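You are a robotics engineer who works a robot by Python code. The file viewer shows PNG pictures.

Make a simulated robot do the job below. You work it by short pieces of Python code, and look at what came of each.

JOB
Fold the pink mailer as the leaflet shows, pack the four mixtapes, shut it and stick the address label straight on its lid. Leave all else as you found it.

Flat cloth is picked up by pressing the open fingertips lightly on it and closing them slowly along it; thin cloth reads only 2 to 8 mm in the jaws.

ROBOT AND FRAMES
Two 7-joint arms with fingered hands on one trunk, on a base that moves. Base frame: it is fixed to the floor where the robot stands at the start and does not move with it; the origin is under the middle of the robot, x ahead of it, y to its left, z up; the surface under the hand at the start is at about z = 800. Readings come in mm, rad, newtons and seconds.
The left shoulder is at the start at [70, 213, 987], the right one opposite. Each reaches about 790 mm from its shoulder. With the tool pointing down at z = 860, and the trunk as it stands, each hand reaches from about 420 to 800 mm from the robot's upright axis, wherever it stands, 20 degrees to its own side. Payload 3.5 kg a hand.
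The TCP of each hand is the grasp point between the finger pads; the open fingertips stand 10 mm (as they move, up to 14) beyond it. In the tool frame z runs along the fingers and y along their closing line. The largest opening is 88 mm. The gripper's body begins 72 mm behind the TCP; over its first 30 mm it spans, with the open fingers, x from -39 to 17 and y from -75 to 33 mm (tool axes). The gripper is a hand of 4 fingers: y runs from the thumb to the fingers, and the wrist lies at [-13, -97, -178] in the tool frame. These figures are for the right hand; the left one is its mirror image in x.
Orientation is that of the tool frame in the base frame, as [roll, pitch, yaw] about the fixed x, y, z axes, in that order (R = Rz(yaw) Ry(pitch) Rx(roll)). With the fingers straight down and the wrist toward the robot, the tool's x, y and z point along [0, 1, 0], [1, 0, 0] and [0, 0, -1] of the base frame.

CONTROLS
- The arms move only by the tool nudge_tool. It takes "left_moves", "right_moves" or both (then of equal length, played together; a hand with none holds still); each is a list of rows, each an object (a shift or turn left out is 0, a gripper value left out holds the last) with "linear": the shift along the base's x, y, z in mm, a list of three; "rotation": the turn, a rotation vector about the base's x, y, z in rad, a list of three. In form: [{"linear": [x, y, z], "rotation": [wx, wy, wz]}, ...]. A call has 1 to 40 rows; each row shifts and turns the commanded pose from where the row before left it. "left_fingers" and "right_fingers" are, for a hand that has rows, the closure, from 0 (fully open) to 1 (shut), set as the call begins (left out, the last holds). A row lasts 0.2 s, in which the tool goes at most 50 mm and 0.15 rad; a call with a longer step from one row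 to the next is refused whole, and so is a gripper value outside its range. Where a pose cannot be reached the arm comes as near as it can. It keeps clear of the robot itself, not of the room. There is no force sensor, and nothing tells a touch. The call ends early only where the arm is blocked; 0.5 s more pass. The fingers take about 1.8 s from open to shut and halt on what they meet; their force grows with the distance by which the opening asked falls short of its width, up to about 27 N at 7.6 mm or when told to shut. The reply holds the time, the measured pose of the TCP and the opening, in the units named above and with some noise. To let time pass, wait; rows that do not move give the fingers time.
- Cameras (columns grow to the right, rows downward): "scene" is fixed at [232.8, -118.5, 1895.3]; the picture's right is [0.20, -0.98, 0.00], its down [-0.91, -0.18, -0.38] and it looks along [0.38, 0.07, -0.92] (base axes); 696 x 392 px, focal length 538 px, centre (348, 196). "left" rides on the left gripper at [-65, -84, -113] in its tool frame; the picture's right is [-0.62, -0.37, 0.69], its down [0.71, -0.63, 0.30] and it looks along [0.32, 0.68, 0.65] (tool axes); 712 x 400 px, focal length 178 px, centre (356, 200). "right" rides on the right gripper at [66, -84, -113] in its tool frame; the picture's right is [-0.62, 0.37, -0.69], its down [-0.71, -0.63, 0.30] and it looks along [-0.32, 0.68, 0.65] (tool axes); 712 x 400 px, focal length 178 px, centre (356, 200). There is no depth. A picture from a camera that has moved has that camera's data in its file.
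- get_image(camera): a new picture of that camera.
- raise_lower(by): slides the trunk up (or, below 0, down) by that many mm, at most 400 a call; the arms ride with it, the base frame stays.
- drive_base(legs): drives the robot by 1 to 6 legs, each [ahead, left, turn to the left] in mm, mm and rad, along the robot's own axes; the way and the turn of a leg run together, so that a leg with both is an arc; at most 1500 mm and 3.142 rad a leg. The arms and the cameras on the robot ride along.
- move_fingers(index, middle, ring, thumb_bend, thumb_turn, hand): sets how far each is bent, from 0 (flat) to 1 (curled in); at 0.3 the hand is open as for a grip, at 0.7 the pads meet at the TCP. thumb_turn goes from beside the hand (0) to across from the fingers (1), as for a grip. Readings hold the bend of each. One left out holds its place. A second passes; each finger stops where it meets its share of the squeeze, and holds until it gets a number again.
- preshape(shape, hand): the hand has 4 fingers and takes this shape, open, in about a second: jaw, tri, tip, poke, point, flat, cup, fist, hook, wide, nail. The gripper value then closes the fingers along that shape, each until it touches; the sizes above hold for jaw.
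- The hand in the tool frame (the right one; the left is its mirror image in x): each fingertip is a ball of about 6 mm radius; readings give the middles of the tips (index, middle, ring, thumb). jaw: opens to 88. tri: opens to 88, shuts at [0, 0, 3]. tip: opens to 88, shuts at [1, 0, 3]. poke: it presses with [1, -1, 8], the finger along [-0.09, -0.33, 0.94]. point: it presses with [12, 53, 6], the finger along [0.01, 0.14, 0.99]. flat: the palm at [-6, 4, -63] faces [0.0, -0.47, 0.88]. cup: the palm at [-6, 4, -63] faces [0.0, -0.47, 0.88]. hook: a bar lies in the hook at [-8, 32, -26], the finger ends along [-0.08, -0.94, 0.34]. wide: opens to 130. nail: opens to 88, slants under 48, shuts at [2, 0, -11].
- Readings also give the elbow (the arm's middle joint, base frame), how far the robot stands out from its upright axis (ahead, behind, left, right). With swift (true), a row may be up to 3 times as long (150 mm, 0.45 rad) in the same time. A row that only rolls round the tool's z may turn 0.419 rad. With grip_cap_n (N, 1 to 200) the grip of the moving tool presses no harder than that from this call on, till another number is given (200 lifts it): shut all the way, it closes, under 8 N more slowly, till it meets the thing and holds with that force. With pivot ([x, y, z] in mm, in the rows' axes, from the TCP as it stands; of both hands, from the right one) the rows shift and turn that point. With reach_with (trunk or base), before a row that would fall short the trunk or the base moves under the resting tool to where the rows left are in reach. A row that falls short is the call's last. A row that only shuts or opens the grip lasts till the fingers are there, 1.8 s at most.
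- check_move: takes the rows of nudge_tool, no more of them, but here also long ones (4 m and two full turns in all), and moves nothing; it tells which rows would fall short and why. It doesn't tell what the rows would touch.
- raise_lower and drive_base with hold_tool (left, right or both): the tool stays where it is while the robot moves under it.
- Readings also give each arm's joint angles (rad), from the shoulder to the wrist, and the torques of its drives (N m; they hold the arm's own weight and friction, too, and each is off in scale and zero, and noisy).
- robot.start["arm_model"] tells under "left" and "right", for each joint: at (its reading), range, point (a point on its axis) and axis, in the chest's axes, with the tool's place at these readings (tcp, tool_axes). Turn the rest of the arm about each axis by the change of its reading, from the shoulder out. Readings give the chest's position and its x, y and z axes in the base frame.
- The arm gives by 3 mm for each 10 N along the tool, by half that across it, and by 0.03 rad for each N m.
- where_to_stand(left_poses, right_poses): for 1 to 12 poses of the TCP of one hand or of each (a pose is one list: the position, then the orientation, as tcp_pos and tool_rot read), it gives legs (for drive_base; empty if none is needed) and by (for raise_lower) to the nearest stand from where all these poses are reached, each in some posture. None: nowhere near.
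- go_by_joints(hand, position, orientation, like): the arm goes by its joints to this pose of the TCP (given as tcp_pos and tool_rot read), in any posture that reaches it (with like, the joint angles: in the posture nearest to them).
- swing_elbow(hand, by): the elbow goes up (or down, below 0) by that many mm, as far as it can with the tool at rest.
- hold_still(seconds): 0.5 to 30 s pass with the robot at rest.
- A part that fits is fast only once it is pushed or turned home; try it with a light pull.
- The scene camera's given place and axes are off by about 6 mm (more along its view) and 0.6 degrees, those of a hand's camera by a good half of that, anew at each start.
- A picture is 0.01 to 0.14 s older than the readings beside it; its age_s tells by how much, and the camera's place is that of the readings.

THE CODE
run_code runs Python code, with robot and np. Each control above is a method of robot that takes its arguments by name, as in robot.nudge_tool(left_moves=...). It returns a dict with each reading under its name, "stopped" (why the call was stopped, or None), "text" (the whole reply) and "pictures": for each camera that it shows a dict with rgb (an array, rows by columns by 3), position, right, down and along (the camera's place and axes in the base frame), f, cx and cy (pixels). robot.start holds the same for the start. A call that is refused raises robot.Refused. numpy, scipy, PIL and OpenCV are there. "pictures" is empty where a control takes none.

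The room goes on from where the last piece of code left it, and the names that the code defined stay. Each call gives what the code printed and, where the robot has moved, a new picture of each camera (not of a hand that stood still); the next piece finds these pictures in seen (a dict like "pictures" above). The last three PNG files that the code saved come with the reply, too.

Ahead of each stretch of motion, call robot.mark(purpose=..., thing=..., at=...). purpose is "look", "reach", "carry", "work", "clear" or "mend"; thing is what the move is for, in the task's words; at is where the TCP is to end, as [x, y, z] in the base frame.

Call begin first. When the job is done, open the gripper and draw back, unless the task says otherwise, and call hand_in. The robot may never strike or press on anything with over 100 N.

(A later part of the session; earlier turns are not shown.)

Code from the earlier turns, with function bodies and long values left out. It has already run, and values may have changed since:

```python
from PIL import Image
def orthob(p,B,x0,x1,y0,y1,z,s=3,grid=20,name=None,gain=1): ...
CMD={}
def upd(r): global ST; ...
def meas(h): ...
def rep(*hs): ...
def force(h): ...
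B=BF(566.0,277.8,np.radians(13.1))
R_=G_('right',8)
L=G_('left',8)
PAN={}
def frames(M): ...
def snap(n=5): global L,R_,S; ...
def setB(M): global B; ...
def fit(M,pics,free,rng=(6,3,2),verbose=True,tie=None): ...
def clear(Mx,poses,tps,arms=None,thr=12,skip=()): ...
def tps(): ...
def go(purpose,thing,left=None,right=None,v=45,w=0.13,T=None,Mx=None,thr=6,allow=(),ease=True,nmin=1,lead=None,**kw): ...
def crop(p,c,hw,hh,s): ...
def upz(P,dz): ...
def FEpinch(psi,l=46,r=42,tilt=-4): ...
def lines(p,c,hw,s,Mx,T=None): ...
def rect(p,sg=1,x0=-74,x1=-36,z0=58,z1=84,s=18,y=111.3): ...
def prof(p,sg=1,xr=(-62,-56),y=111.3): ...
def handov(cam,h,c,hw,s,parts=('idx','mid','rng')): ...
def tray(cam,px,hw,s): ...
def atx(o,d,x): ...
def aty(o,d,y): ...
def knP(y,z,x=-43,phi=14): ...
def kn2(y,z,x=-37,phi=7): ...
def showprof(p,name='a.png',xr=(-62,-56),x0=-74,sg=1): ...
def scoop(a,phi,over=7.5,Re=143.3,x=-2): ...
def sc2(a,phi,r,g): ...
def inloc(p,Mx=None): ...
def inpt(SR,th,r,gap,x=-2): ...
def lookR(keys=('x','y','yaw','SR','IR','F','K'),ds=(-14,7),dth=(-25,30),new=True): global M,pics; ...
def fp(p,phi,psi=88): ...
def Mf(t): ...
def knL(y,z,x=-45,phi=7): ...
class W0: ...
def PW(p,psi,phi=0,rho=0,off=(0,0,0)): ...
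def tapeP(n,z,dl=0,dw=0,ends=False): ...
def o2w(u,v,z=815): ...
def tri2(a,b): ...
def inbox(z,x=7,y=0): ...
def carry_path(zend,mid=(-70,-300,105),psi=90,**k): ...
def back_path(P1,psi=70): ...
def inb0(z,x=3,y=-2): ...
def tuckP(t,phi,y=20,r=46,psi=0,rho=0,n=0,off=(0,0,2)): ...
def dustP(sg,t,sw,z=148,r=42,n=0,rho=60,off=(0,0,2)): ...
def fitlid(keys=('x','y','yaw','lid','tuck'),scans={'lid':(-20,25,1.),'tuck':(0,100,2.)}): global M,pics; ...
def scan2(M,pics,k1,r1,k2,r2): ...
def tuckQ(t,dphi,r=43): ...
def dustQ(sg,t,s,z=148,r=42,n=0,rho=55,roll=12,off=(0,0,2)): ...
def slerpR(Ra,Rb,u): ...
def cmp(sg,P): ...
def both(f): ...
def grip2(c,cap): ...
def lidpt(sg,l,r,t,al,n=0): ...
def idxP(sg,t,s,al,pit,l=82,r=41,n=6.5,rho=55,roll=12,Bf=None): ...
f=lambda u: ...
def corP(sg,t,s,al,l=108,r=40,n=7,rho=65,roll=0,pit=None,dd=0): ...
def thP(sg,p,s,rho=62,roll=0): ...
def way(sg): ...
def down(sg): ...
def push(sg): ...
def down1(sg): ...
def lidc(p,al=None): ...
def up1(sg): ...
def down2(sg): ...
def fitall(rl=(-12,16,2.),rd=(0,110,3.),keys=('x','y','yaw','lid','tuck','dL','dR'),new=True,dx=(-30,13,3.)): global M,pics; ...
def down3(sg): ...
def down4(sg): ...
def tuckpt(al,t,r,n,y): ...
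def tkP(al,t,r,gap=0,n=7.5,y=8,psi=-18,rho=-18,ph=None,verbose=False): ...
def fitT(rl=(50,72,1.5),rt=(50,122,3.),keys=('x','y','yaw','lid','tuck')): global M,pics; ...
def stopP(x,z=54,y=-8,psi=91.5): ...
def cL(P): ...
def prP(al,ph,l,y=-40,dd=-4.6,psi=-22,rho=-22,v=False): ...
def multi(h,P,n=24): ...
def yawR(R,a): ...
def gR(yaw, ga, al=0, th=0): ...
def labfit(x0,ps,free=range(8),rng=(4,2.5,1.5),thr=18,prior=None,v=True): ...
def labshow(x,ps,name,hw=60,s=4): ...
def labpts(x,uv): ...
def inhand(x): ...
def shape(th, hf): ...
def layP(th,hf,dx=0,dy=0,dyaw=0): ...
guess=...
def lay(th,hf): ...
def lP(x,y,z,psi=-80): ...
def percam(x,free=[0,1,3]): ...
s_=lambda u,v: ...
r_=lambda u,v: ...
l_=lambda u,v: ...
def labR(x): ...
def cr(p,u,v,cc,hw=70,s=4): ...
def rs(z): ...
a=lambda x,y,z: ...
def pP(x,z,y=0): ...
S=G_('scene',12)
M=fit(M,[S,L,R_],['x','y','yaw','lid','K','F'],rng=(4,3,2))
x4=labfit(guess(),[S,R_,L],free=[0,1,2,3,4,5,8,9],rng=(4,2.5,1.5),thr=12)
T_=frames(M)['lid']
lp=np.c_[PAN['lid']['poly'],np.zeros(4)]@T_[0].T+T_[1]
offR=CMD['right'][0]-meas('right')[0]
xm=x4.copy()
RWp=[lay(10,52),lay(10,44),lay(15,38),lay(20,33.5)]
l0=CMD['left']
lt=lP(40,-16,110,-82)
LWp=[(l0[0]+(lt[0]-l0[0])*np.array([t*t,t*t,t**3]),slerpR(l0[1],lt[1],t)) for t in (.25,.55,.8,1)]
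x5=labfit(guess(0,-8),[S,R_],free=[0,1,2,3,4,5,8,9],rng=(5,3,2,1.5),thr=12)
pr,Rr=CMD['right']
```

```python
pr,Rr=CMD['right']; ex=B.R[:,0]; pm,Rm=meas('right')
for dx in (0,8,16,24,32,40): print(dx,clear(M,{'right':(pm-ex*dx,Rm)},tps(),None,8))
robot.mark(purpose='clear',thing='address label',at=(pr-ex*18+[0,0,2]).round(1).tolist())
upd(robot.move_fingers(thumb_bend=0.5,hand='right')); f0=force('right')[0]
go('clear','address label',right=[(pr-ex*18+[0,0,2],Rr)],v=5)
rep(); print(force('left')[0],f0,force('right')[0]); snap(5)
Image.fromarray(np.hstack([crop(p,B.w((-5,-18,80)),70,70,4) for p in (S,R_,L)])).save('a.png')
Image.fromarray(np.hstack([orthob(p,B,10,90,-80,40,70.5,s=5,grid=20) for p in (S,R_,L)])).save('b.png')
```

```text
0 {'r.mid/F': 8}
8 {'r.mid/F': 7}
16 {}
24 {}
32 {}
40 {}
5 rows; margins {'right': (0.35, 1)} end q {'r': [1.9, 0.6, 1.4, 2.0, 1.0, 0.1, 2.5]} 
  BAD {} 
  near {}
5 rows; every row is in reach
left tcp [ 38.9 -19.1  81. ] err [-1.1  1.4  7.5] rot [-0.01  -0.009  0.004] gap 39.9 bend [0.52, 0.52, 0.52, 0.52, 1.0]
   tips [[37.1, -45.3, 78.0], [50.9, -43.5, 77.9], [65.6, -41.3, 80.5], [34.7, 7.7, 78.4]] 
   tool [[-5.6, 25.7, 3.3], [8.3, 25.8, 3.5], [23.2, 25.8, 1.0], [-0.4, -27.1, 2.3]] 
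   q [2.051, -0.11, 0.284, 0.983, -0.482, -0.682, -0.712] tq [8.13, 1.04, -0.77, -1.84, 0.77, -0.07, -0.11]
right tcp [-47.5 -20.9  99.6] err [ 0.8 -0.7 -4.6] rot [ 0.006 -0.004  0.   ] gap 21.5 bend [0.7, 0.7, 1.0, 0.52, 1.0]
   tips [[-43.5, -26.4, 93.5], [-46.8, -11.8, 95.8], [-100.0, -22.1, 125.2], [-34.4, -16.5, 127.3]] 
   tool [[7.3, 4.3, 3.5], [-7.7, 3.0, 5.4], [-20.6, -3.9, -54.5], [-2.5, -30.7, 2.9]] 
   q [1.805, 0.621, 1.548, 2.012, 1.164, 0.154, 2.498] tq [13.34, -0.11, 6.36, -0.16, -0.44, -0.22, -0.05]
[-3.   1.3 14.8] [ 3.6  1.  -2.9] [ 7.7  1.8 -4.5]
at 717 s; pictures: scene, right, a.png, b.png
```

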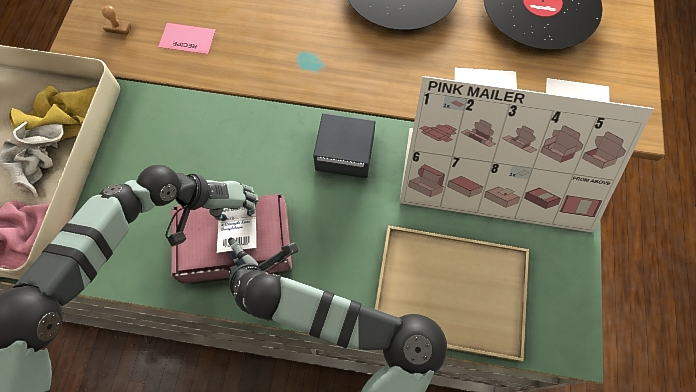

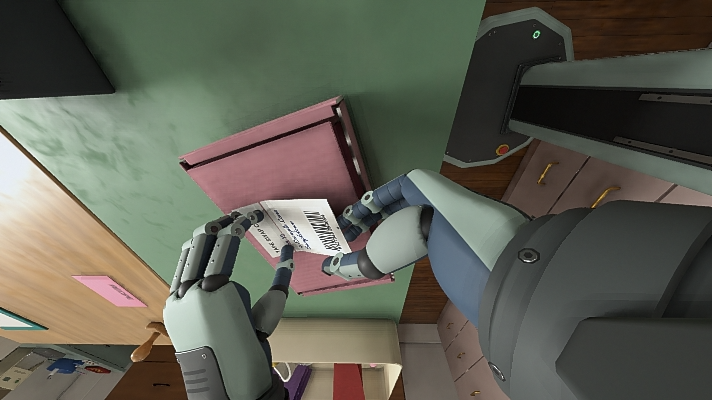

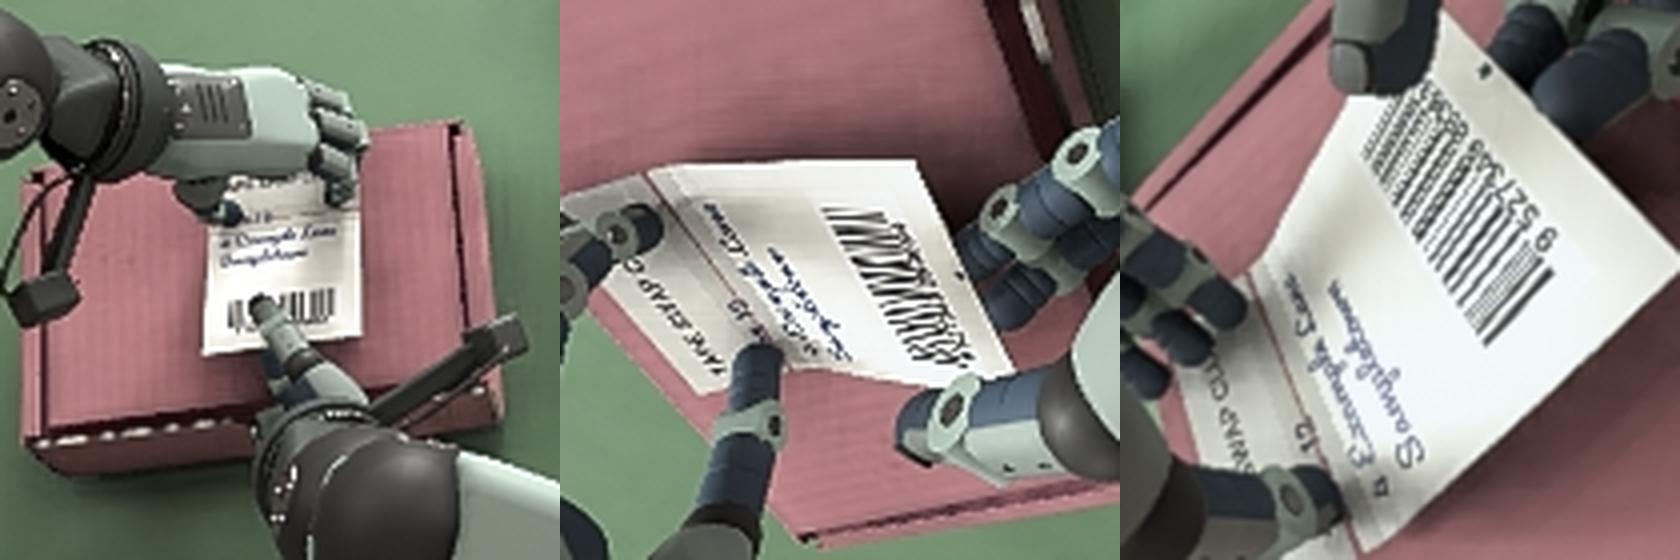

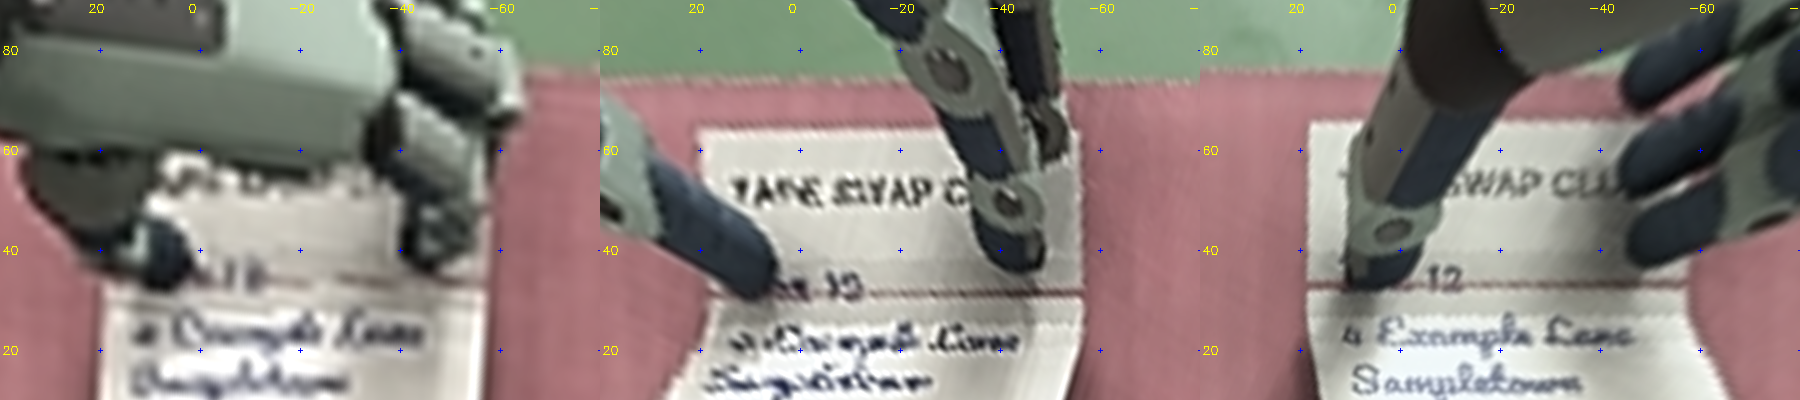

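```python
pr,Rr=CMD['right']
go('clear','address label',right=[(pr-ex*14+[0,0,0],Rr),(pr-ex*34+[0,0,1],Rr)],v=[5,10])
rep(); print(force('left')[0],force('right')[0]); snap(5)
Image.fromarray(np.hstack([crop(p,B.w((-5,-18,80)),70,70,4) for p in (S,R_,L)])).save('a.png')
Image.fromarray(np.hstack([orthob(p,B,-80,90,-80,40,69,s=4,grid=20) for p in (S,R_,L)])).save('b.png')
```

```text
6 rows; margins {'right': (0.34, 1)} end q {'r': [2.0, 0.6, 1.3, 2.2, 1.0, 0.1, 2.6]} 
  BAD {} 
  near {}
6 rows; every row is in reach
left tcp [ 39.3 -19.1  81.3] err [-0.7  1.4  7.8] rot [-0.018 -0.01   0.004] gap 39.6 bend [0.52, 0.52, 0.52, 0.52, 1.0]
   tips [[37.5, -45.4, 78.5], [52.1, -43.7, 78.2], [66.0, -41.3, 81.0], [36.9, 7.2, 78.0]] 
   tool [[-5.6, 25.7, 3.3], [9.1, 26.1, 3.7], [23.2, 25.8, 1.0], [1.3, -26.5, 2.8]] 
   q [2.046, -0.106, 0.284, 0.981, -0.483, -0.675, -0.717] tq [7.99, 0.36, -0.69, -1.57, 0.69, -0.39, -0.03]
right tcp [-82.4 -21.6 103.1] err [-0.  -1.4 -2.1] rot [ 0.006 -0.006 -0.002] gap 19.2 bend [0.7, 0.71, 1.0, 0.52, 1.0]
   tips [[-77.3, -27.0, 100.8], [-81.7, -12.9, 101.0], [-134.9, -22.7, 128.6], [-69.3, -17.3, 130.8]] 
   tool [[7.1, 0.4, 3.2], [-7.6, 1.4, 4.6], [-20.6, -3.9, -54.5], [-2.5, -30.7, 2.9]] 
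   q [1.808, 0.661, 1.581, 2.168, 1.213, 0.178, 2.613] tq [11.52, -0.38, 5.44, -1.64, -0.54, 0.24, -0.09]
[-1.5  0.9 14.9] [ 1.6  0.4 -0.5]
at 718 s; pictures: scene, right, a.png, b.png
```

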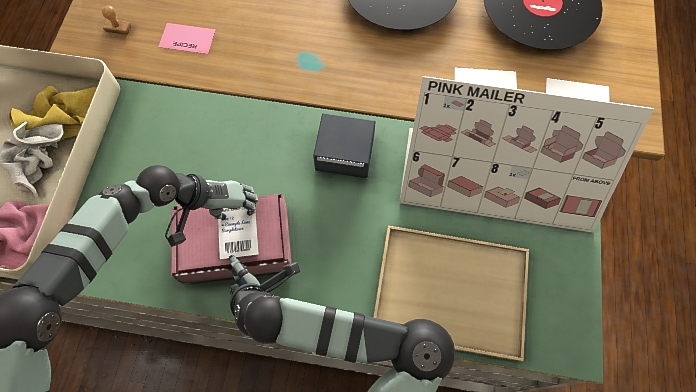

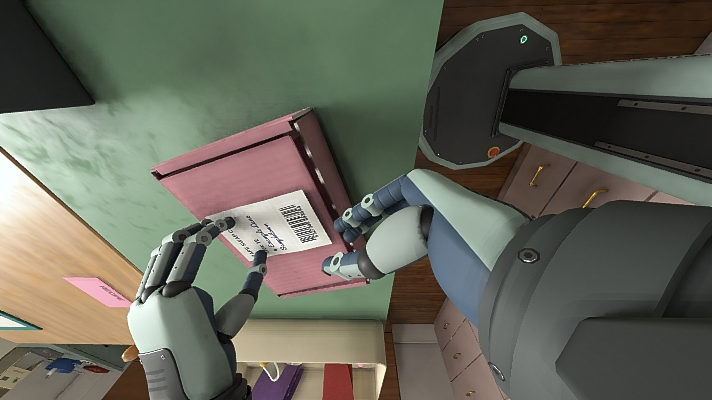

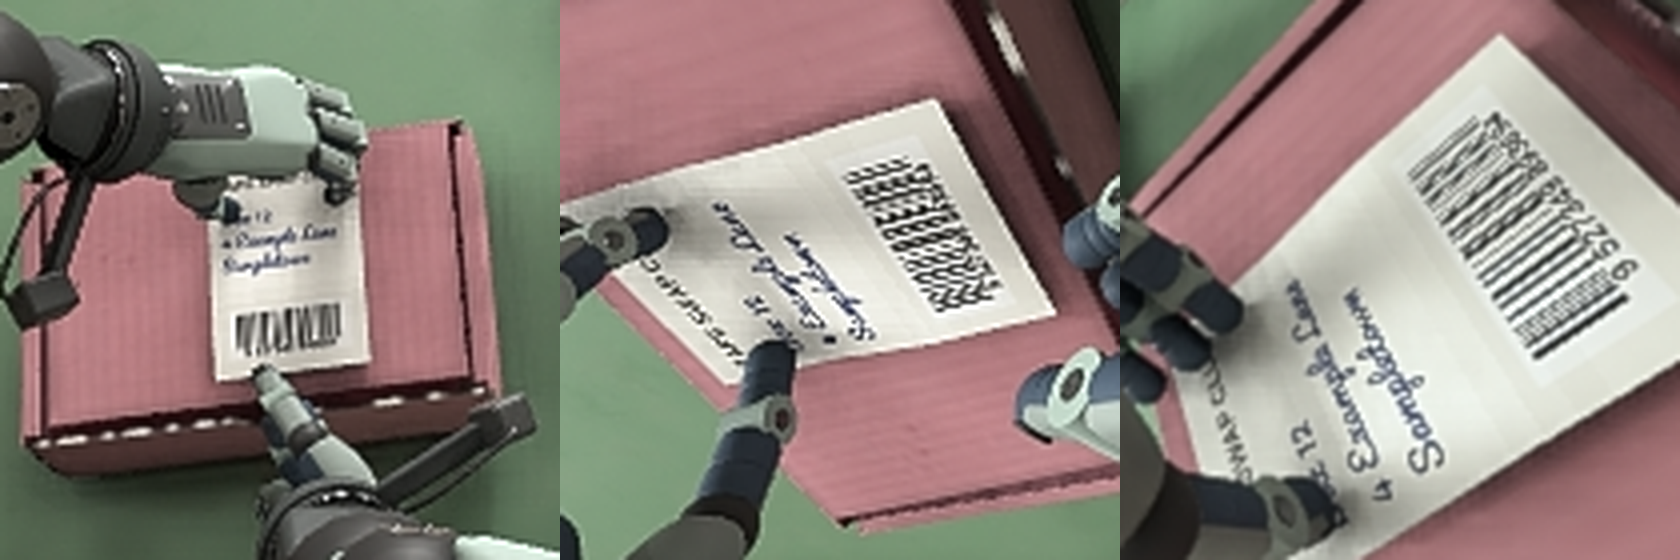

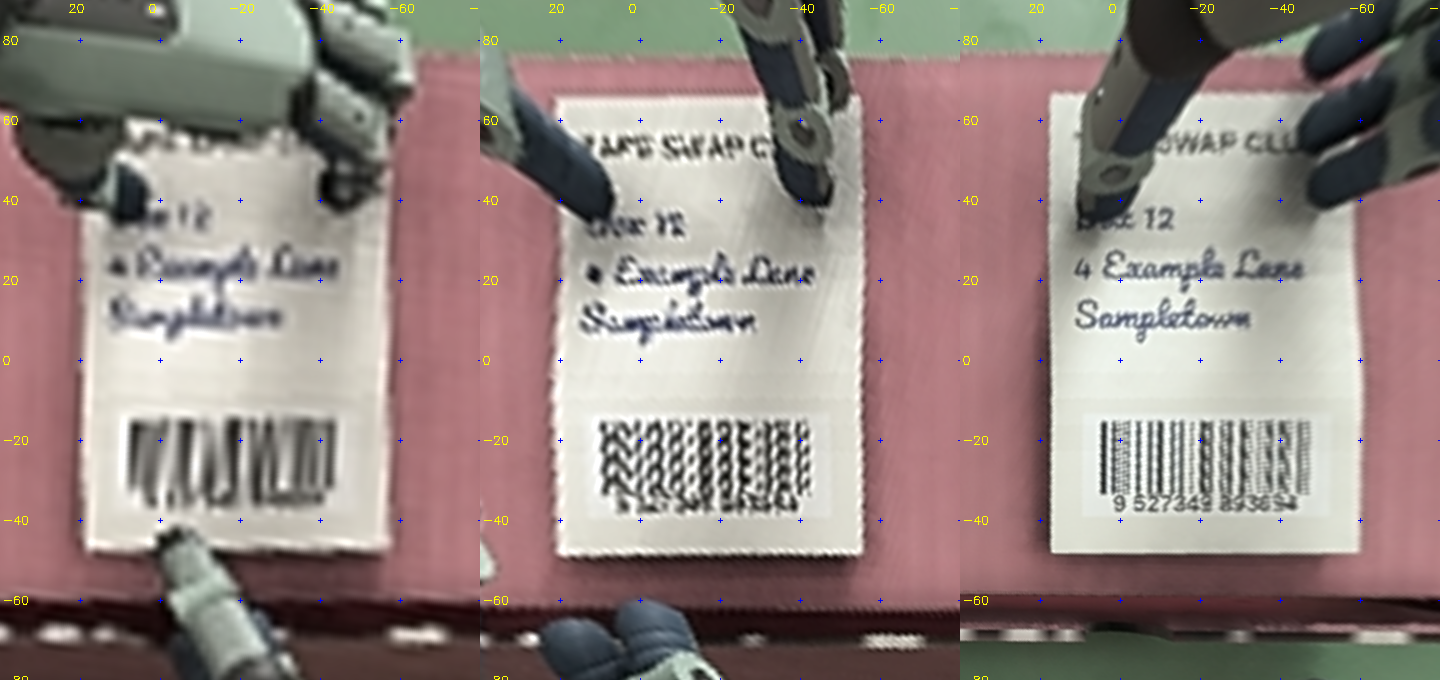

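```python
pr,Rr=CMD['right']; Tt=tps(); Tt['right']=np.array([[6.5,7.5,3],[-7.3,7.5,3],[-20.6,-3.9,-54.5],[0,-7.5,3]])
st1=(B.w((-92,-16,88)),Rr); st2=(B.w((-91,-9,60)),Rr); st3=(B.w((-82,-6,50)),Rr)
print(clear(M,{'right':(st3[0]-[0,0,3.5],Rr)},Tt,None,25))
go('reach','pink mailer',right=[st1,st2,st3],v=[14,16,8],rf=0.96,T=Tt)
rep(); print(force('right')[0])
pl,Rl=CMD['left']
go('work','address label',left=[(pl-ex*76+[0,0,-2],Rl)],v=8)
rep(); print(force('left')[0],force('right')[0]); snap(5)
M3=fit(M,[S,L,R_],['x','y','yaw','lid','K'],rng=(5,3,2)); M4=fit({**M,'K':90,'lid':93},[S,L,R_],['x','y','yaw','lid','K'],rng=(5,3,2))
Image.fromarray(np.hstack([orthob(p,B,-85,90,-125,125,69,s=2.5,grid=20) for p in (S,R_,L)])).save('b.png')
```

```text
{'r.thumb/F': 1, 'r.idx/F': 4, 'r.mid/F': 9, 'r.thumb/tuck': 10, 'r.thumb/lid': 13, 'r.idx/tuck': 14, 'r.mid/tuck': 19, 'r.mid/table': 20, 'r.idx/table': 22}
6 rows; margins {'right': (0.31, 1)} end q {'r': [1.8, 0.6, 1.3, 2.1, 1.0, 0.3, 2.6]} 
  BAD {} 
  near {'r.thumb/F': (1, 6)}
6 rows; every row is in reach
left tcp [ 39.3 -19.1  80.9] err [-0.7  1.4  7.4] rot [-0.014 -0.015  0.004] gap 40.2 bend [0.52, 0.52, 0.52, 0.51, 1.0]
   tips [[37.4, -45.4, 77.9], [52.6, -43.3, 78.3], [65.9, -41.3, 80.6], [34.1, 6.2, 78.5]] 
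   tool [[-5.6, 25.7, 3.3], [9.7, 25.8, 3.1], [23.2, 25.8, 1.0], [-1.5, -25.8, 2.0]] 
   q [2.053, -0.108, 0.284, 0.983, -0.483, -0.679, -0.716] tq [8.77, 0.3, -0.23, -1.56, 0.39, -0.36, 0.04]
right tcp [-82.6  -6.   46.7] err [-0.6 -0.  -3.3] rot [ 0.004 -0.006 -0.   ] gap 4.4 bend [0.69, 0.68, 0.95, 0.68, 1.0]
   tips [[-80.8, -11.8, 38.6], [-84.1, 2.3, 38.7], [-126.5, -3.9, 70.9], [-77.7, -5.3, 53.6]] 
   tool [[6.9, 7.0, 2.3], [-7.4, 7.7, 4.7], [-20.4, -6.0, -45.4], [0.3, -8.3, 2.0]] 
   q [1.689, 0.607, 1.513, 2.15, 1.143, 0.337, 2.587] tq [13.11, -0.41, 6.23, -1.47, -0.5, 0.48, -0.03]
[ 1.   0.8 -2.1]
11 rows; margins {'left': (0.29, 1)} end q {'l': [2.2, 0.0, 0.6, 1.5, -0.1, -0.5, -1.0]} 
  BAD {} 
  near {'l.mid/lid': (-7, 1), 'l.idx/lid': (-6, 1), 'l.thumb/lid': (-5, 1), 'l.rng/lid': (-5, 1), 'l.thumb/r.thumb': (25, 11)}
11 rows; every row is in reach
left tcp [-33.7 -19.6  78.2] err [2.3 0.9 6.7] rot [-0.008 -0.016  0.007] gap 40.2 bend [0.52, 0.53, 0.52, 0.51, 1.0]
   tips [[-35.4, -45.9, 75.1], [-21.8, -43.6, 75.8], [-7.0, -41.7, 77.8], [-37.4, 7.4, 76.1]] 
   tool [[-5.6, 25.7, 3.3], [8.2, 25.4, 2.8], [23.2, 25.8, 1.0], [0.2, -27.3, 1.8]] 
   q [2.299, -0.15, 0.265, 1.449, -0.48, -0.41, -0.73] tq [5.55, -0.65, 0.39, 0.47, -0.22, -1.29, 0.11]
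right tcp [-83.   -5.7  46.5] err [-1.   0.3 -3.5] rot [ 0.005 -0.005  0.002] gap 4.4 bend [0.69, 0.68, 0.95, 0.68, 1.0]
   tips [[-81.2, -11.4, 38.4], [-84.6, 2.7, 38.5], [-126.9, -3.7, 70.7], [-78.1, -4.9, 53.4]] 
   tool [[6.9, 7.0, 2.3], [-7.4, 7.7, 4.7], [-20.4, -6.0, -45.4], [0.3, -8.3, 2.0]] 
   q [1.688, 0.609, 1.513, 2.154, 1.141, 0.337, 2.587] tq [13.38, 0.52, 6.18, -1.58, -0.49, 0.87, -0.01]
[ 4.5  0.8 14.8] [-0.3  1.6 -2.5]
fit {'x': '527.6±0.1', 'y': '177.4±0.0', 'yaw': '18.2±0.0', 'lid': '92.8±0.2', 'K': '89.0±0.1'} n [231, 181, 339] med 0.44
fit {'x': '527.6±0.1', 'y': '177.4±0.0', 'yaw': '18.2±0.0', 'lid': '92.8±0.2', 'K': '89.0±0.1'} n [232, 182, 338] med 0.44
at 723 s; pictures: scene, right, left, b.png
```

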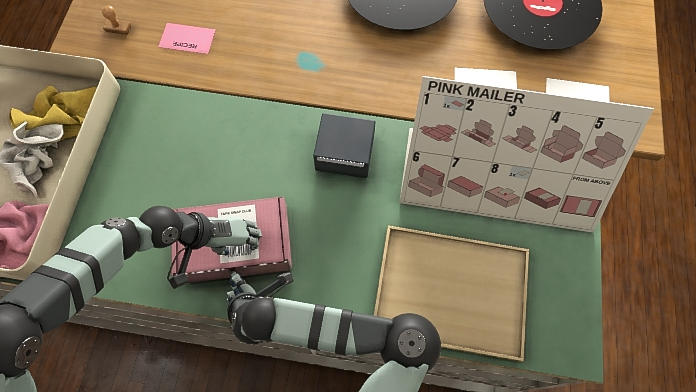

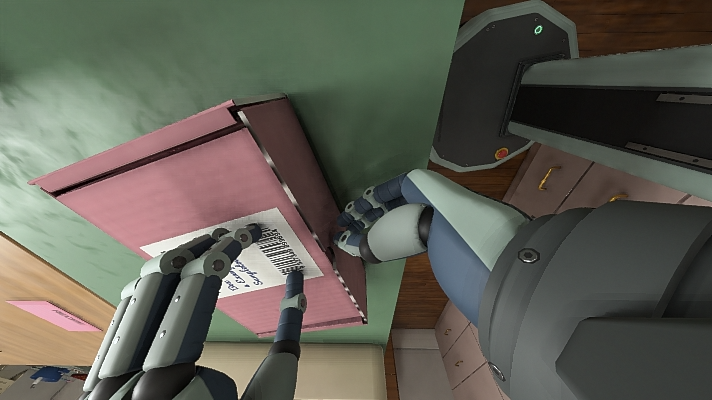

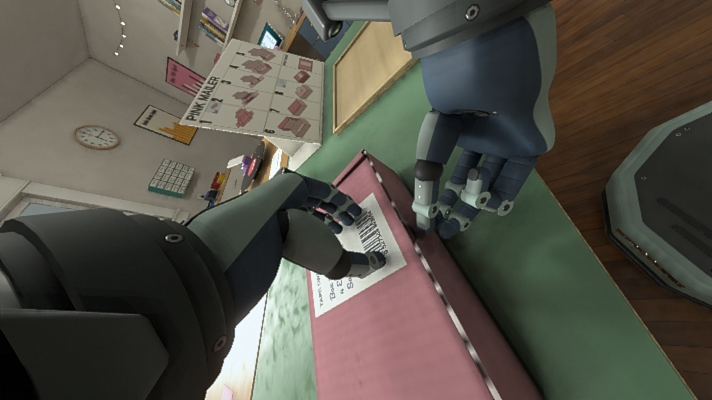

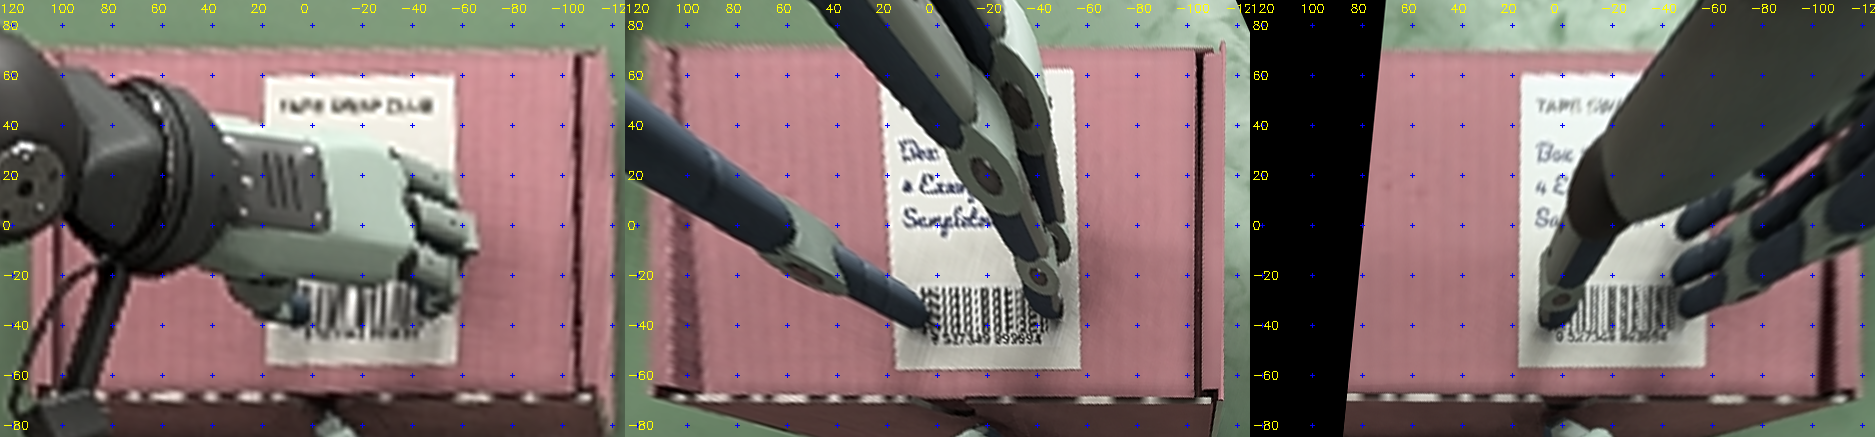

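```python
M=M3; setB(M); pl,Rl=CMD['left']; ex=B.R[:,0]
go('work','address label',left=[(pl-ex*10,Rl)],v=7); rep()
pl,Rl=CMD['left']; up=np.array([0,0,1.])
go('reach','address label',left=[(pl+up*13,Rl),(pl+up*24+ex*20,Rl),(B.w((39,-20,91)),Rl)],v=[10,20,32])
robot.mark(purpose='reach',thing='address label',at=CMD['left'][0].round(1).tolist())
snap(5); M3=fit(M,[S,L,R_],['x','y','yaw','lid','K'],rng=(5,3,2))
Image.fromarray(np.hstack([orthob(p,B,-85,90,-125,125,69,s=2.5,grid=20) for p in (S,R_,L)])).save('b.png')
```

```text
2 rows; margins {'left': (0.28, 1)} end q {'l': [2.3, -0.1, 0.4, 1.5, -0.4, -0.4, -0.8]} 
  BAD {} 
  near {'l.idx/lid': (-7, 1), 'l.mid/lid': (-7, 1), 'l.thumb/lid': (-6, 1), 'l.rng/lid': (-6, 1), 'l.thumb/r.thumb': (18, 2)}
2 rows; every row is in reach
left tcp [-42.4 -17.4  78.6] err [2.5 1.6 7.1] rot [-0.009 -0.014  0.007] gap 39.0 bend [0.52, 0.52, 0.52, 0.54, 1.0]
   tips [[-44.0, -43.7, 75.5], [-29.1, -41.5, 75.9], [-15.5, -39.4, 78.2], [-46.2, 6.5, 75.1]] 
   tool [[-5.6, 25.7, 3.3], [9.4, 25.8, 3.1], [23.2, 25.8, 1.0], [-0.2, -24.3, 3.2]] 
   q [2.325, -0.154, 0.269, 1.497, -0.48, -0.386, -0.731] tq [5.09, -2.11, 0.21, 0.42, 0.05, -1.48, 0.16]
right tcp [-83.3  -3.   45.5] err [-2.3  1.8 -4.5] rot [ 0.004 -0.005  0.001] gap 1.5 bend [0.69, 0.68, 0.95, 0.71, 1.0]
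   tips [[-81.5, -8.7, 37.4], [-84.9, 5.4, 37.5], [-127.2, -1.2, 69.7], [-77.6, -1.4, 51.2]] 
   tool [[6.9, 7.0, 2.3], [-7.4, 7.7, 4.7], [-20.4, -6.0, -45.4], [-0.1, -7.5, 3.4]] 
   q [1.688, 0.609, 1.511, 2.154, 1.141, 0.337, 2.587] tq [13.02, 0.22, 6.46, -2.25, -0.64, 0.96, -0.06]
5 rows; margins {'left': (0.28, 1)} end q {'l': [2.0, -0.1, 0.4, 1.0, -0.3, -0.8, -0.9]} 
  BAD {} 
  near {'l.thumb/lid': (-1, 1), 'l.idx/lid': (-1, 1), 'l.mid/lid': (-1, 1), 'l.rng/lid': (1, 1), 'l.thumb/r.thumb': (19, 1)}
5 rows; every row is in reach
fit {'x': '531.9±0.1', 'y': '179.1±0.1', 'yaw': '18.4±0.1', 'lid': '90.4±0.2', 'K': '89.5±0.1'} n [281, 167, 282] med 0.56
at 725 s; pictures: scene, left, b.png
```

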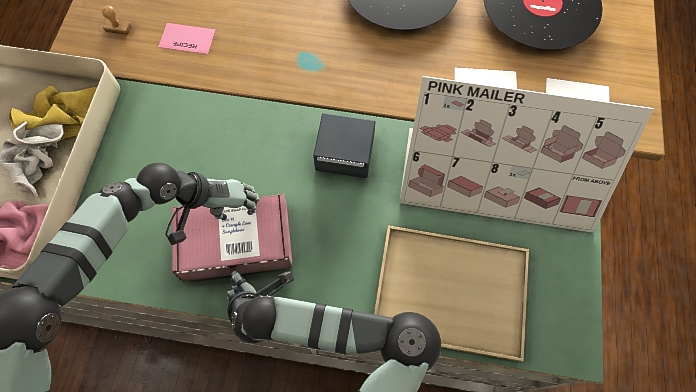

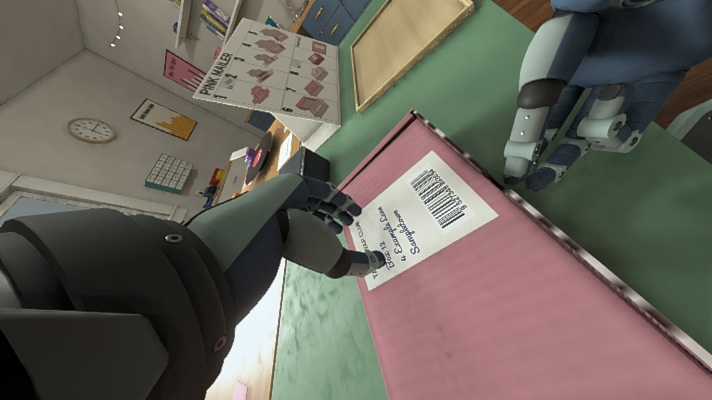

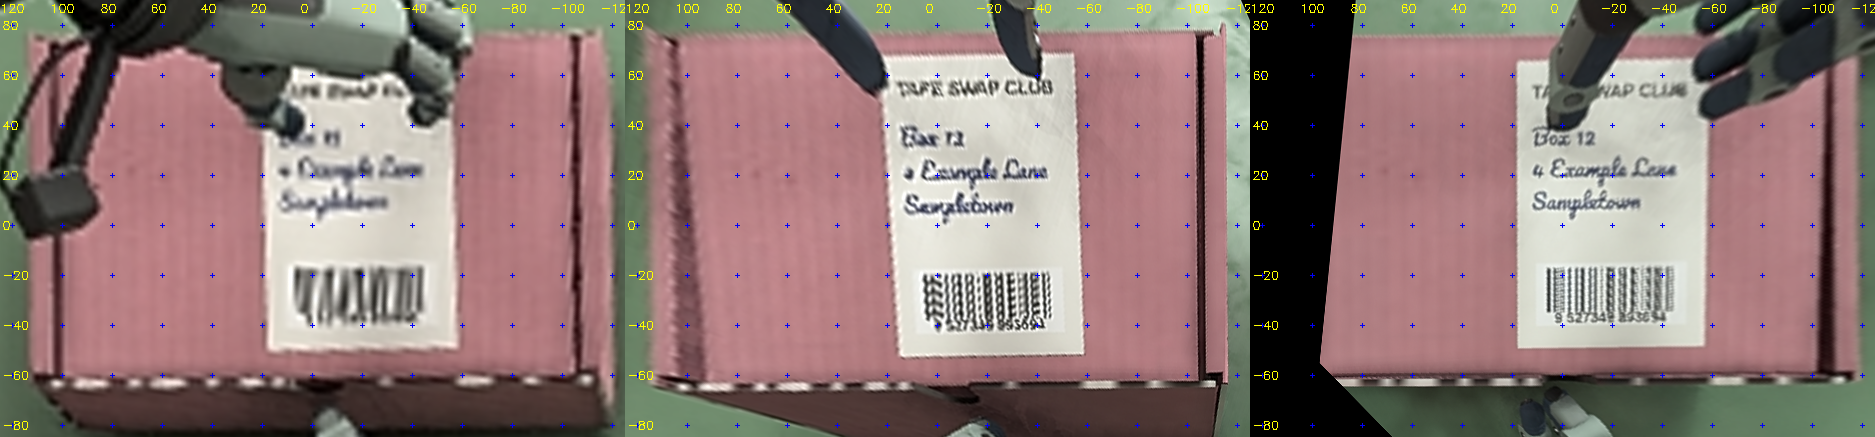

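```python
M=M3; setB(M); Rl=CMD['left'][1]; Tt=tps(); Tt['left']=np.array([[-5,13,3],[9,13,3],[23,13,0],[0,-13,2.]])
a=lambda x,z:(B.w((x,-20.5,z)),Rl)
go('work','address label',left=[a(40,84),a(39,75),a(32,73.5),a(-47,72)],v=[3,5,6,9],lf=0.85,T=Tt)
rep(); print(force('left')[0],force('right')[0]); snap(4); M3=fit(M,[S,L,R_],['x','y','yaw','lid','K'],rng=(5,3,2))
```

```text
17 rows; margins {'left': (0.29, 1)} end q {'l': [2.2, 0.1, 0.6, 1.5, -0.0, -0.5, -1.0]} 
  BAD {} 
  near {'l.thumb/lid': (-8, 7), 'l.idx/lid': (-7, 6), 'l.mid/lid': (-7, 6), 'l.rng/lid': (-7, 13), 'l.rng/K': (1, 6), 'l.thumb/r.thumb': (20, 17)}
17 rows; every row is in reach
left tcp [-45.  -18.   78.9] err [2.  2.5 6.9] rot [-0.006 -0.013  0.005] gap 15.5 bend [0.65, 0.64, 0.64, 0.63, 1.0]
   tips [[-48.4, -30.4, 75.9], [-34.2, -30.0, 76.5], [-20.2, -27.7, 80.3], [-46.6, -5.8, 76.5]] 
   tool [[-5.2, 11.8, 3.0], [8.9, 13.4, 2.6], [23.1, 13.2, -1.0], [0.2, -12.3, 2.3]] 
   q [2.325, -0.161, 0.26, 1.494, -0.49, -0.386, -0.723] tq [7.46, -0.77, 0.47, -0.21, -0.17, -0.99, 0.14]
right tcp [-84.6  -5.3  46.2] err [ 1.  -0.6 -3.8] rot [ 0.005 -0.005 -0.001] gap 4.8 bend [0.69, 0.68, 0.95, 0.67, 1.0]
   tips [[-82.8, -11.1, 38.1], [-86.2, 3.0, 38.2], [-128.5, -3.3, 70.5], [-79.8, -4.1, 53.6]] 
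   tool [[6.9, 7.0, 2.3], [-7.4, 7.7, 4.7], [-20.4, -6.0, -45.4], [-0.3, -8.7, 1.9]] 
   q [1.688, 0.609, 1.513, 2.149, 1.141, 0.337, 2.583] tq [12.45, -0.26, 5.83, -0.49, -0.43, 0.22, -0.05]
[ 3.7  0.6 12.1] [ 3.1  1.  -2. ]
fit {'x': '532.0±0.1', 'y': '179.0±0.1', 'yaw': '18.4±0.1', 'lid': '93.6±0.2', 'K': '89.0±0.2'} n [303, 172, 248] med 0.55
at 729 s; pictures: scene, left
```

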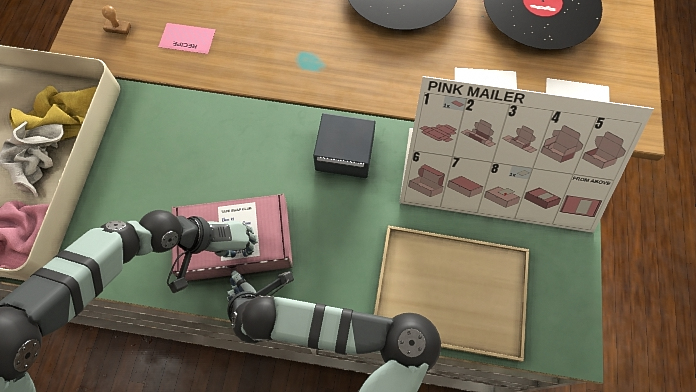

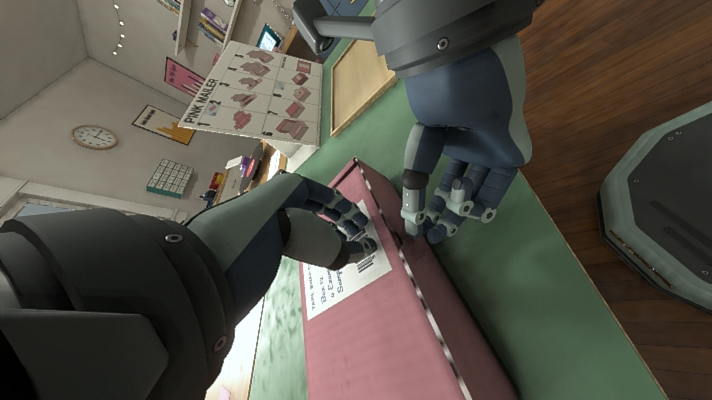

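```python
pl,Rl=CMD['left']; pr,Rr=CMD['right']; ey=B.R[:,1]
go('clear','pink mailer',left=[(pl+up*12,Rl),(pl+up*52+ey*14,Rl)],right=[(pr-ex*8+up*8,Rr),(pr-ex*18-ey*14+up*52,Rr)],v=[8,24],lead='left')
pl,Rl=CMD['left']; pr,Rr=CMD['right']
To={'left':np.array([[-5,49,2],[9,50,3],[23,50,0],[0,-50,1.]]),'right':np.array([[6.6,49,1],[-7.7,49,3.5],[-21,-6,-44],[0,-50,1.]])}
Rrest=gR(1.5,30,4)
go('clear','pink mailer',left=[(pl+up*35+ey*45,Rl),(B.w((-40,175,200)),Rl)],right=[(pr+up*36-ey*50+ex*4,slerpR(Rr,Rrest,.3)),(np.array([535,-40,1000.]),Rrest)],v=40,lf=0,rf=0,T=To,thr=10)
rep(); snap(8)
M=fit(M,[S,L,R_],['x','y','yaw','lid','K','F'],rng=(4,3,2)); setB(M)
xf=np.r_[B.w((-57,-19,71)),M['yaw'],0,0,115.2,76.5,0,0,1/3,2/3]; xf=labfit(xf,[S,L],free=[0,1,2,3,4,5,8,9],rng=(3,2,1.5),thr=12,prior=[9,9,9,9,9,9,1,1,9,9,1,1])
print(B.l(labpts(xf,[(0,.5),(0,-.5),(1,.5),(1,-.5)])).round(1))
Image.fromarray(np.hstack([orthob(p,B,-90,90,-130,130,71,s=3,grid=20) for p in (S,L)])).save('b.png')
Image.fromarray(S['rgb']).resize((1392,784),Image.BICUBIC).save('s.png')
```

```text
4 rows; margins {'left': (0.27, 1), 'right': (0.27, 4)} end q {'l': [2.4, -0.0, 0.4, 1.5, -0.3, -0.5, -0.8], 'r': [2.0, 0.7, 1.4, 2.2, 1.1, 0.1, 2.7]} 
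  BAD {} 
  near {'l.thumb/lid': (-7, 1), 'l.idx/lid': (-7, 1), 'l.mid/lid': (-6, 1), 'l.rng/lid': (-2, 1), 'l.thumb/r.thumb': (24, 1)}
4 rows; every row is in reach
7 rows; margins {'left': (0.31, 7), 'right': (0.2, 3)} end q {'l': [2.7, 0.3, 0.1, 1.6, -0.4, -0.8, -1.0], 'r': [2.2, 1.2, 1.3, 2.2, 1.0, 0.1, 2.2]} 
  BAD {} 
  near {'l.idx/r.thumb': (25, 1)}
7 rows; every row is in reach
left tcp [-41.9 176.8 199.1] err [-1.9  1.8 -0.9] rot [-0.005 -0.001  0.006] gap 87.5 bend [0.3, 0.3, 0.3, 0.33, 0.97]
   tips [[-41.1, 127.7, 197.0], [-24.8, 127.8, 196.0], [-11.0, 131.0, 198.2], [-48.5, 226.3, 197.7]] 
   tool [[-6.5, 48.6, 2.3], [9.7, 50.9, 3.3], [23.8, 49.8, 1.1], [0.7, -50.0, 1.2]] 
   q [2.665, 0.218, -0.016, 1.646, -0.658, -0.771, -0.892] tq [9.79, -2.64, 0.65, -3.65, -0.59, 0.52, 0.0]
right tcp [ -67.6 -207.8  196.6] err [-1.3  1.1 -3.4] rot [ 0.004 -0.002  0.001] gap 87.9 bend [0.3, 0.3, 0.95, 0.33, 0.98]
   tips [[-67.2, -214.7, 147.4], [-68.6, -200.7, 147.4], [-115.9, -198.1, 205.7], [-63.0, -205.9, 246.1]] 
   tool [[7.0, 49.1, 2.1], [-7.0, 49.1, 3.9], [-20.4, -6.0, -45.4], [-0.9, -49.7, 1.6]] 
   q [1.929, 1.241, 1.632, 2.199, 1.121, 0.166, 2.182] tq [9.15, -3.14, 5.85, -1.56, -0.81, 0.27, -0.06]
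fit {'x': '532.4±0.2', 'y': '180.8±0.1', 'yaw': '18.6±0.1', 'lid': '95.9±0.7', 'K': '88.5±0.2', 'F': '91.8±0.3'} n [393, 355, 193] med 0.46
[486.1, 143.1, 869.3, 19.0, -0.4, -0.3, 115.2, 76.5, -2.2, 2.5, 0.3, 0.7] n [64, 50] rms 0.14
[[-56.1  17.2  69. ]
 [-55.6 -59.3  69.5]
 [ 59.   18.1  71.1]
 [ 59.6 -58.4  71.5]]
at 734 s; pictures: scene, right, left, b.png, s.png
```

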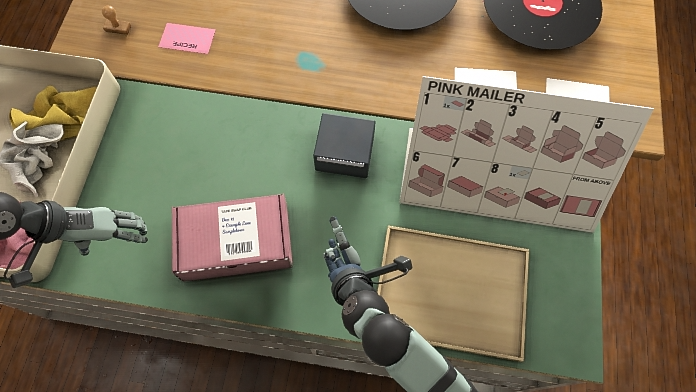

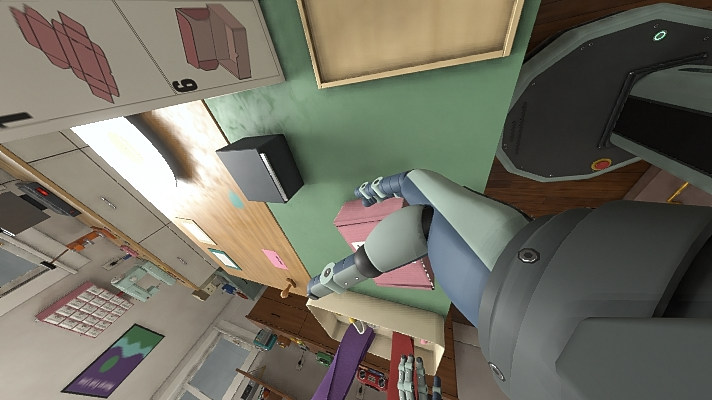

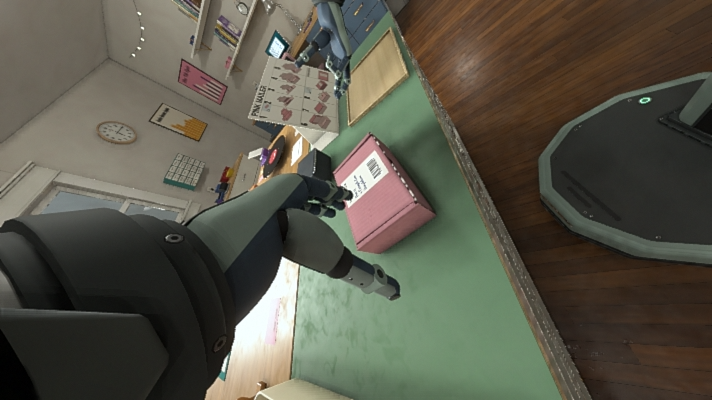

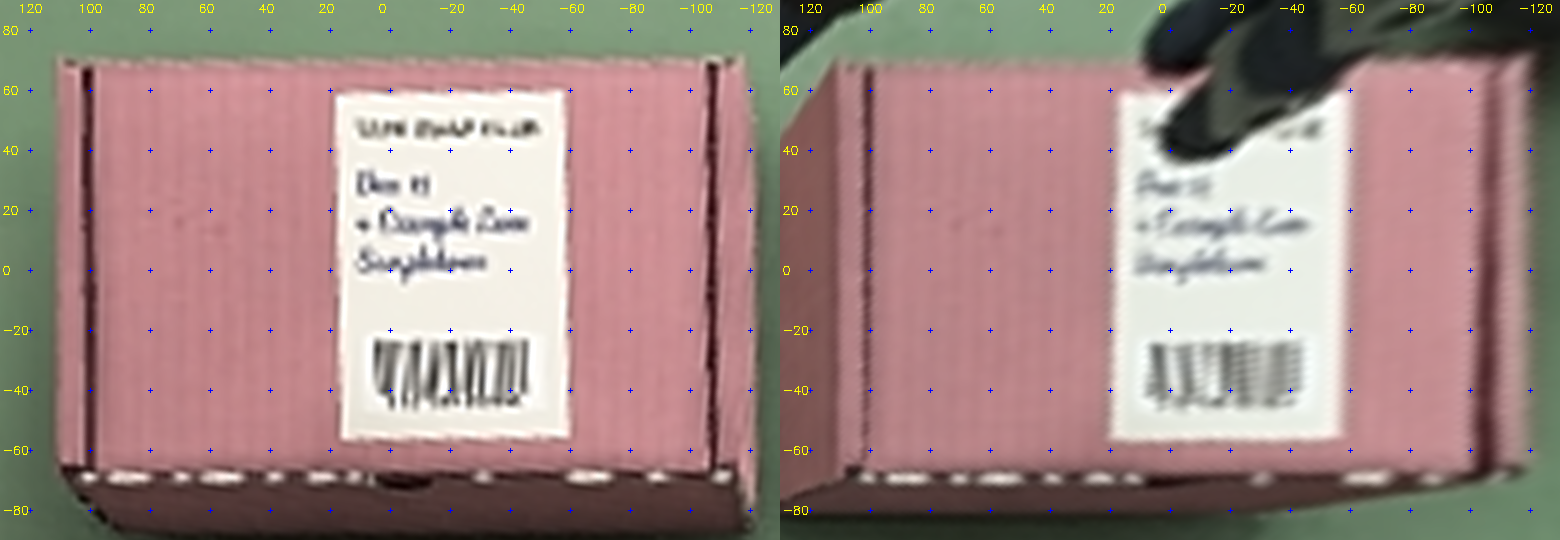

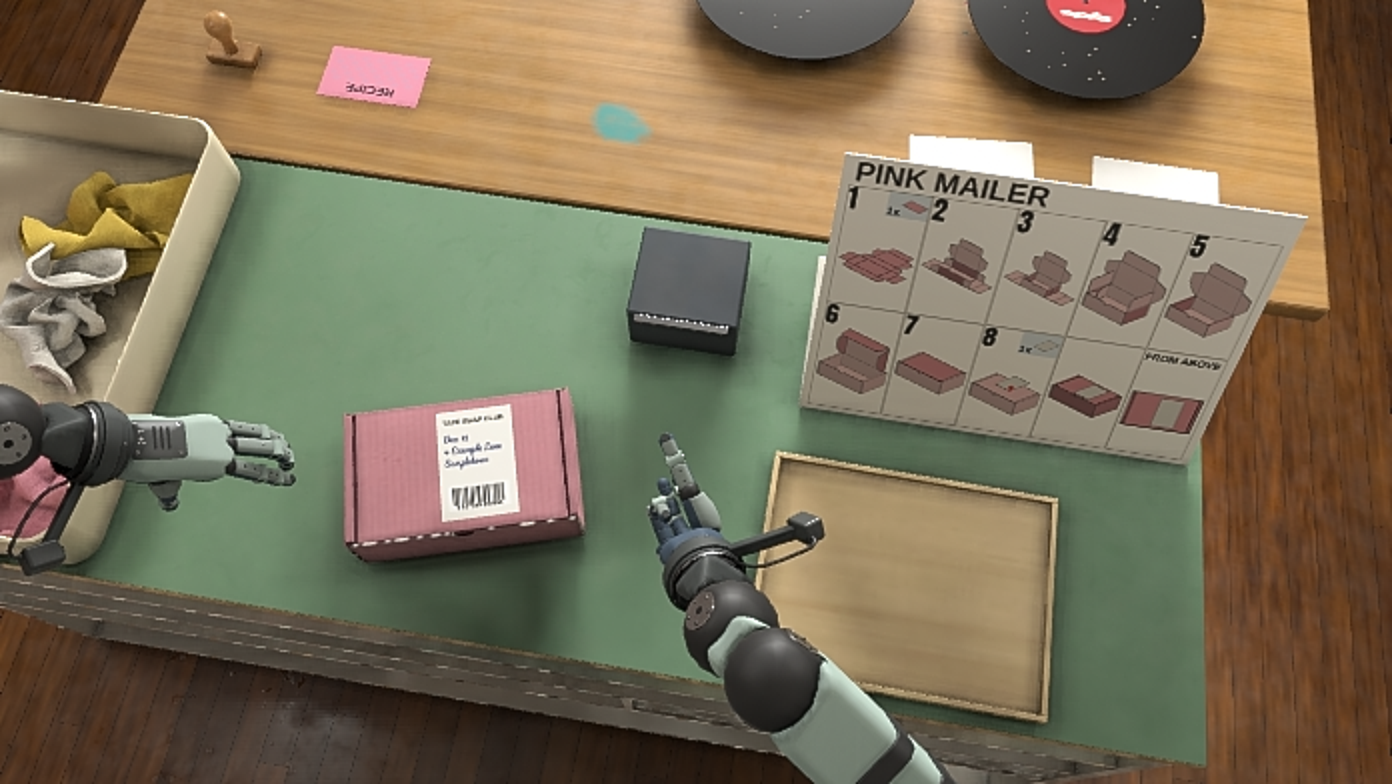

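```python
Sb,Lb=S,L
upd(robot.hold_still(seconds=4)); snap(8)
M5=fit(M,[S,L,R_],['x','y','yaw','lid','K','F'],rng=(3,2))
xg=labfit(xf,[S,L],free=[0,1,2,3,4,5],rng=(2,1.5),thr=12); print(B.l(labpts(xg,[(0,.5),(0,-.5),(1,.5),(1,-.5)])).round(1),'yaw rel',round(xg[3]-M5['yaw'],2))
a0=np.array(robot.start['pictures']['scene']['rgb']); 
Image.fromarray(np.vstack([np.hstack([a0,S['rgb']]),np.hstack([np.clip(abs(a0.astype(int)-S['rgb'])*2,0,255).astype(np.uint8),np.clip(abs(Sb['rgb'].astype(int)-S['rgb'])*4,0,255).astype(np.uint8)])])).save('a.png')
Image.fromarray(crop(L,B.w((0,0,50)),75,70,7)).save('b.png')
```

```text
fit {'x': '532.3±0.2', 'y': '180.8±0.1', 'yaw': '18.5±0.1', 'lid': '95.3±0.4', 'K': '88.5±0.2', 'F': '91.9±0.3'} n [387, 365, 193] med 0.42
[486.1, 143.1, 869.3, 19.0, -0.5, -0.3, 115.2, 76.5, -2.2, 2.5, 0.3, 0.7] n [64, 51] rms 0.17
[[-56.1  17.2  69.1]
 [-55.6 -59.3  69.5]
 [ 59.   18.   71.3]
 [ 59.6 -58.5  71.7]] yaw rel 0.43
at 738 s; pictures: scene, a.png, b.png
```

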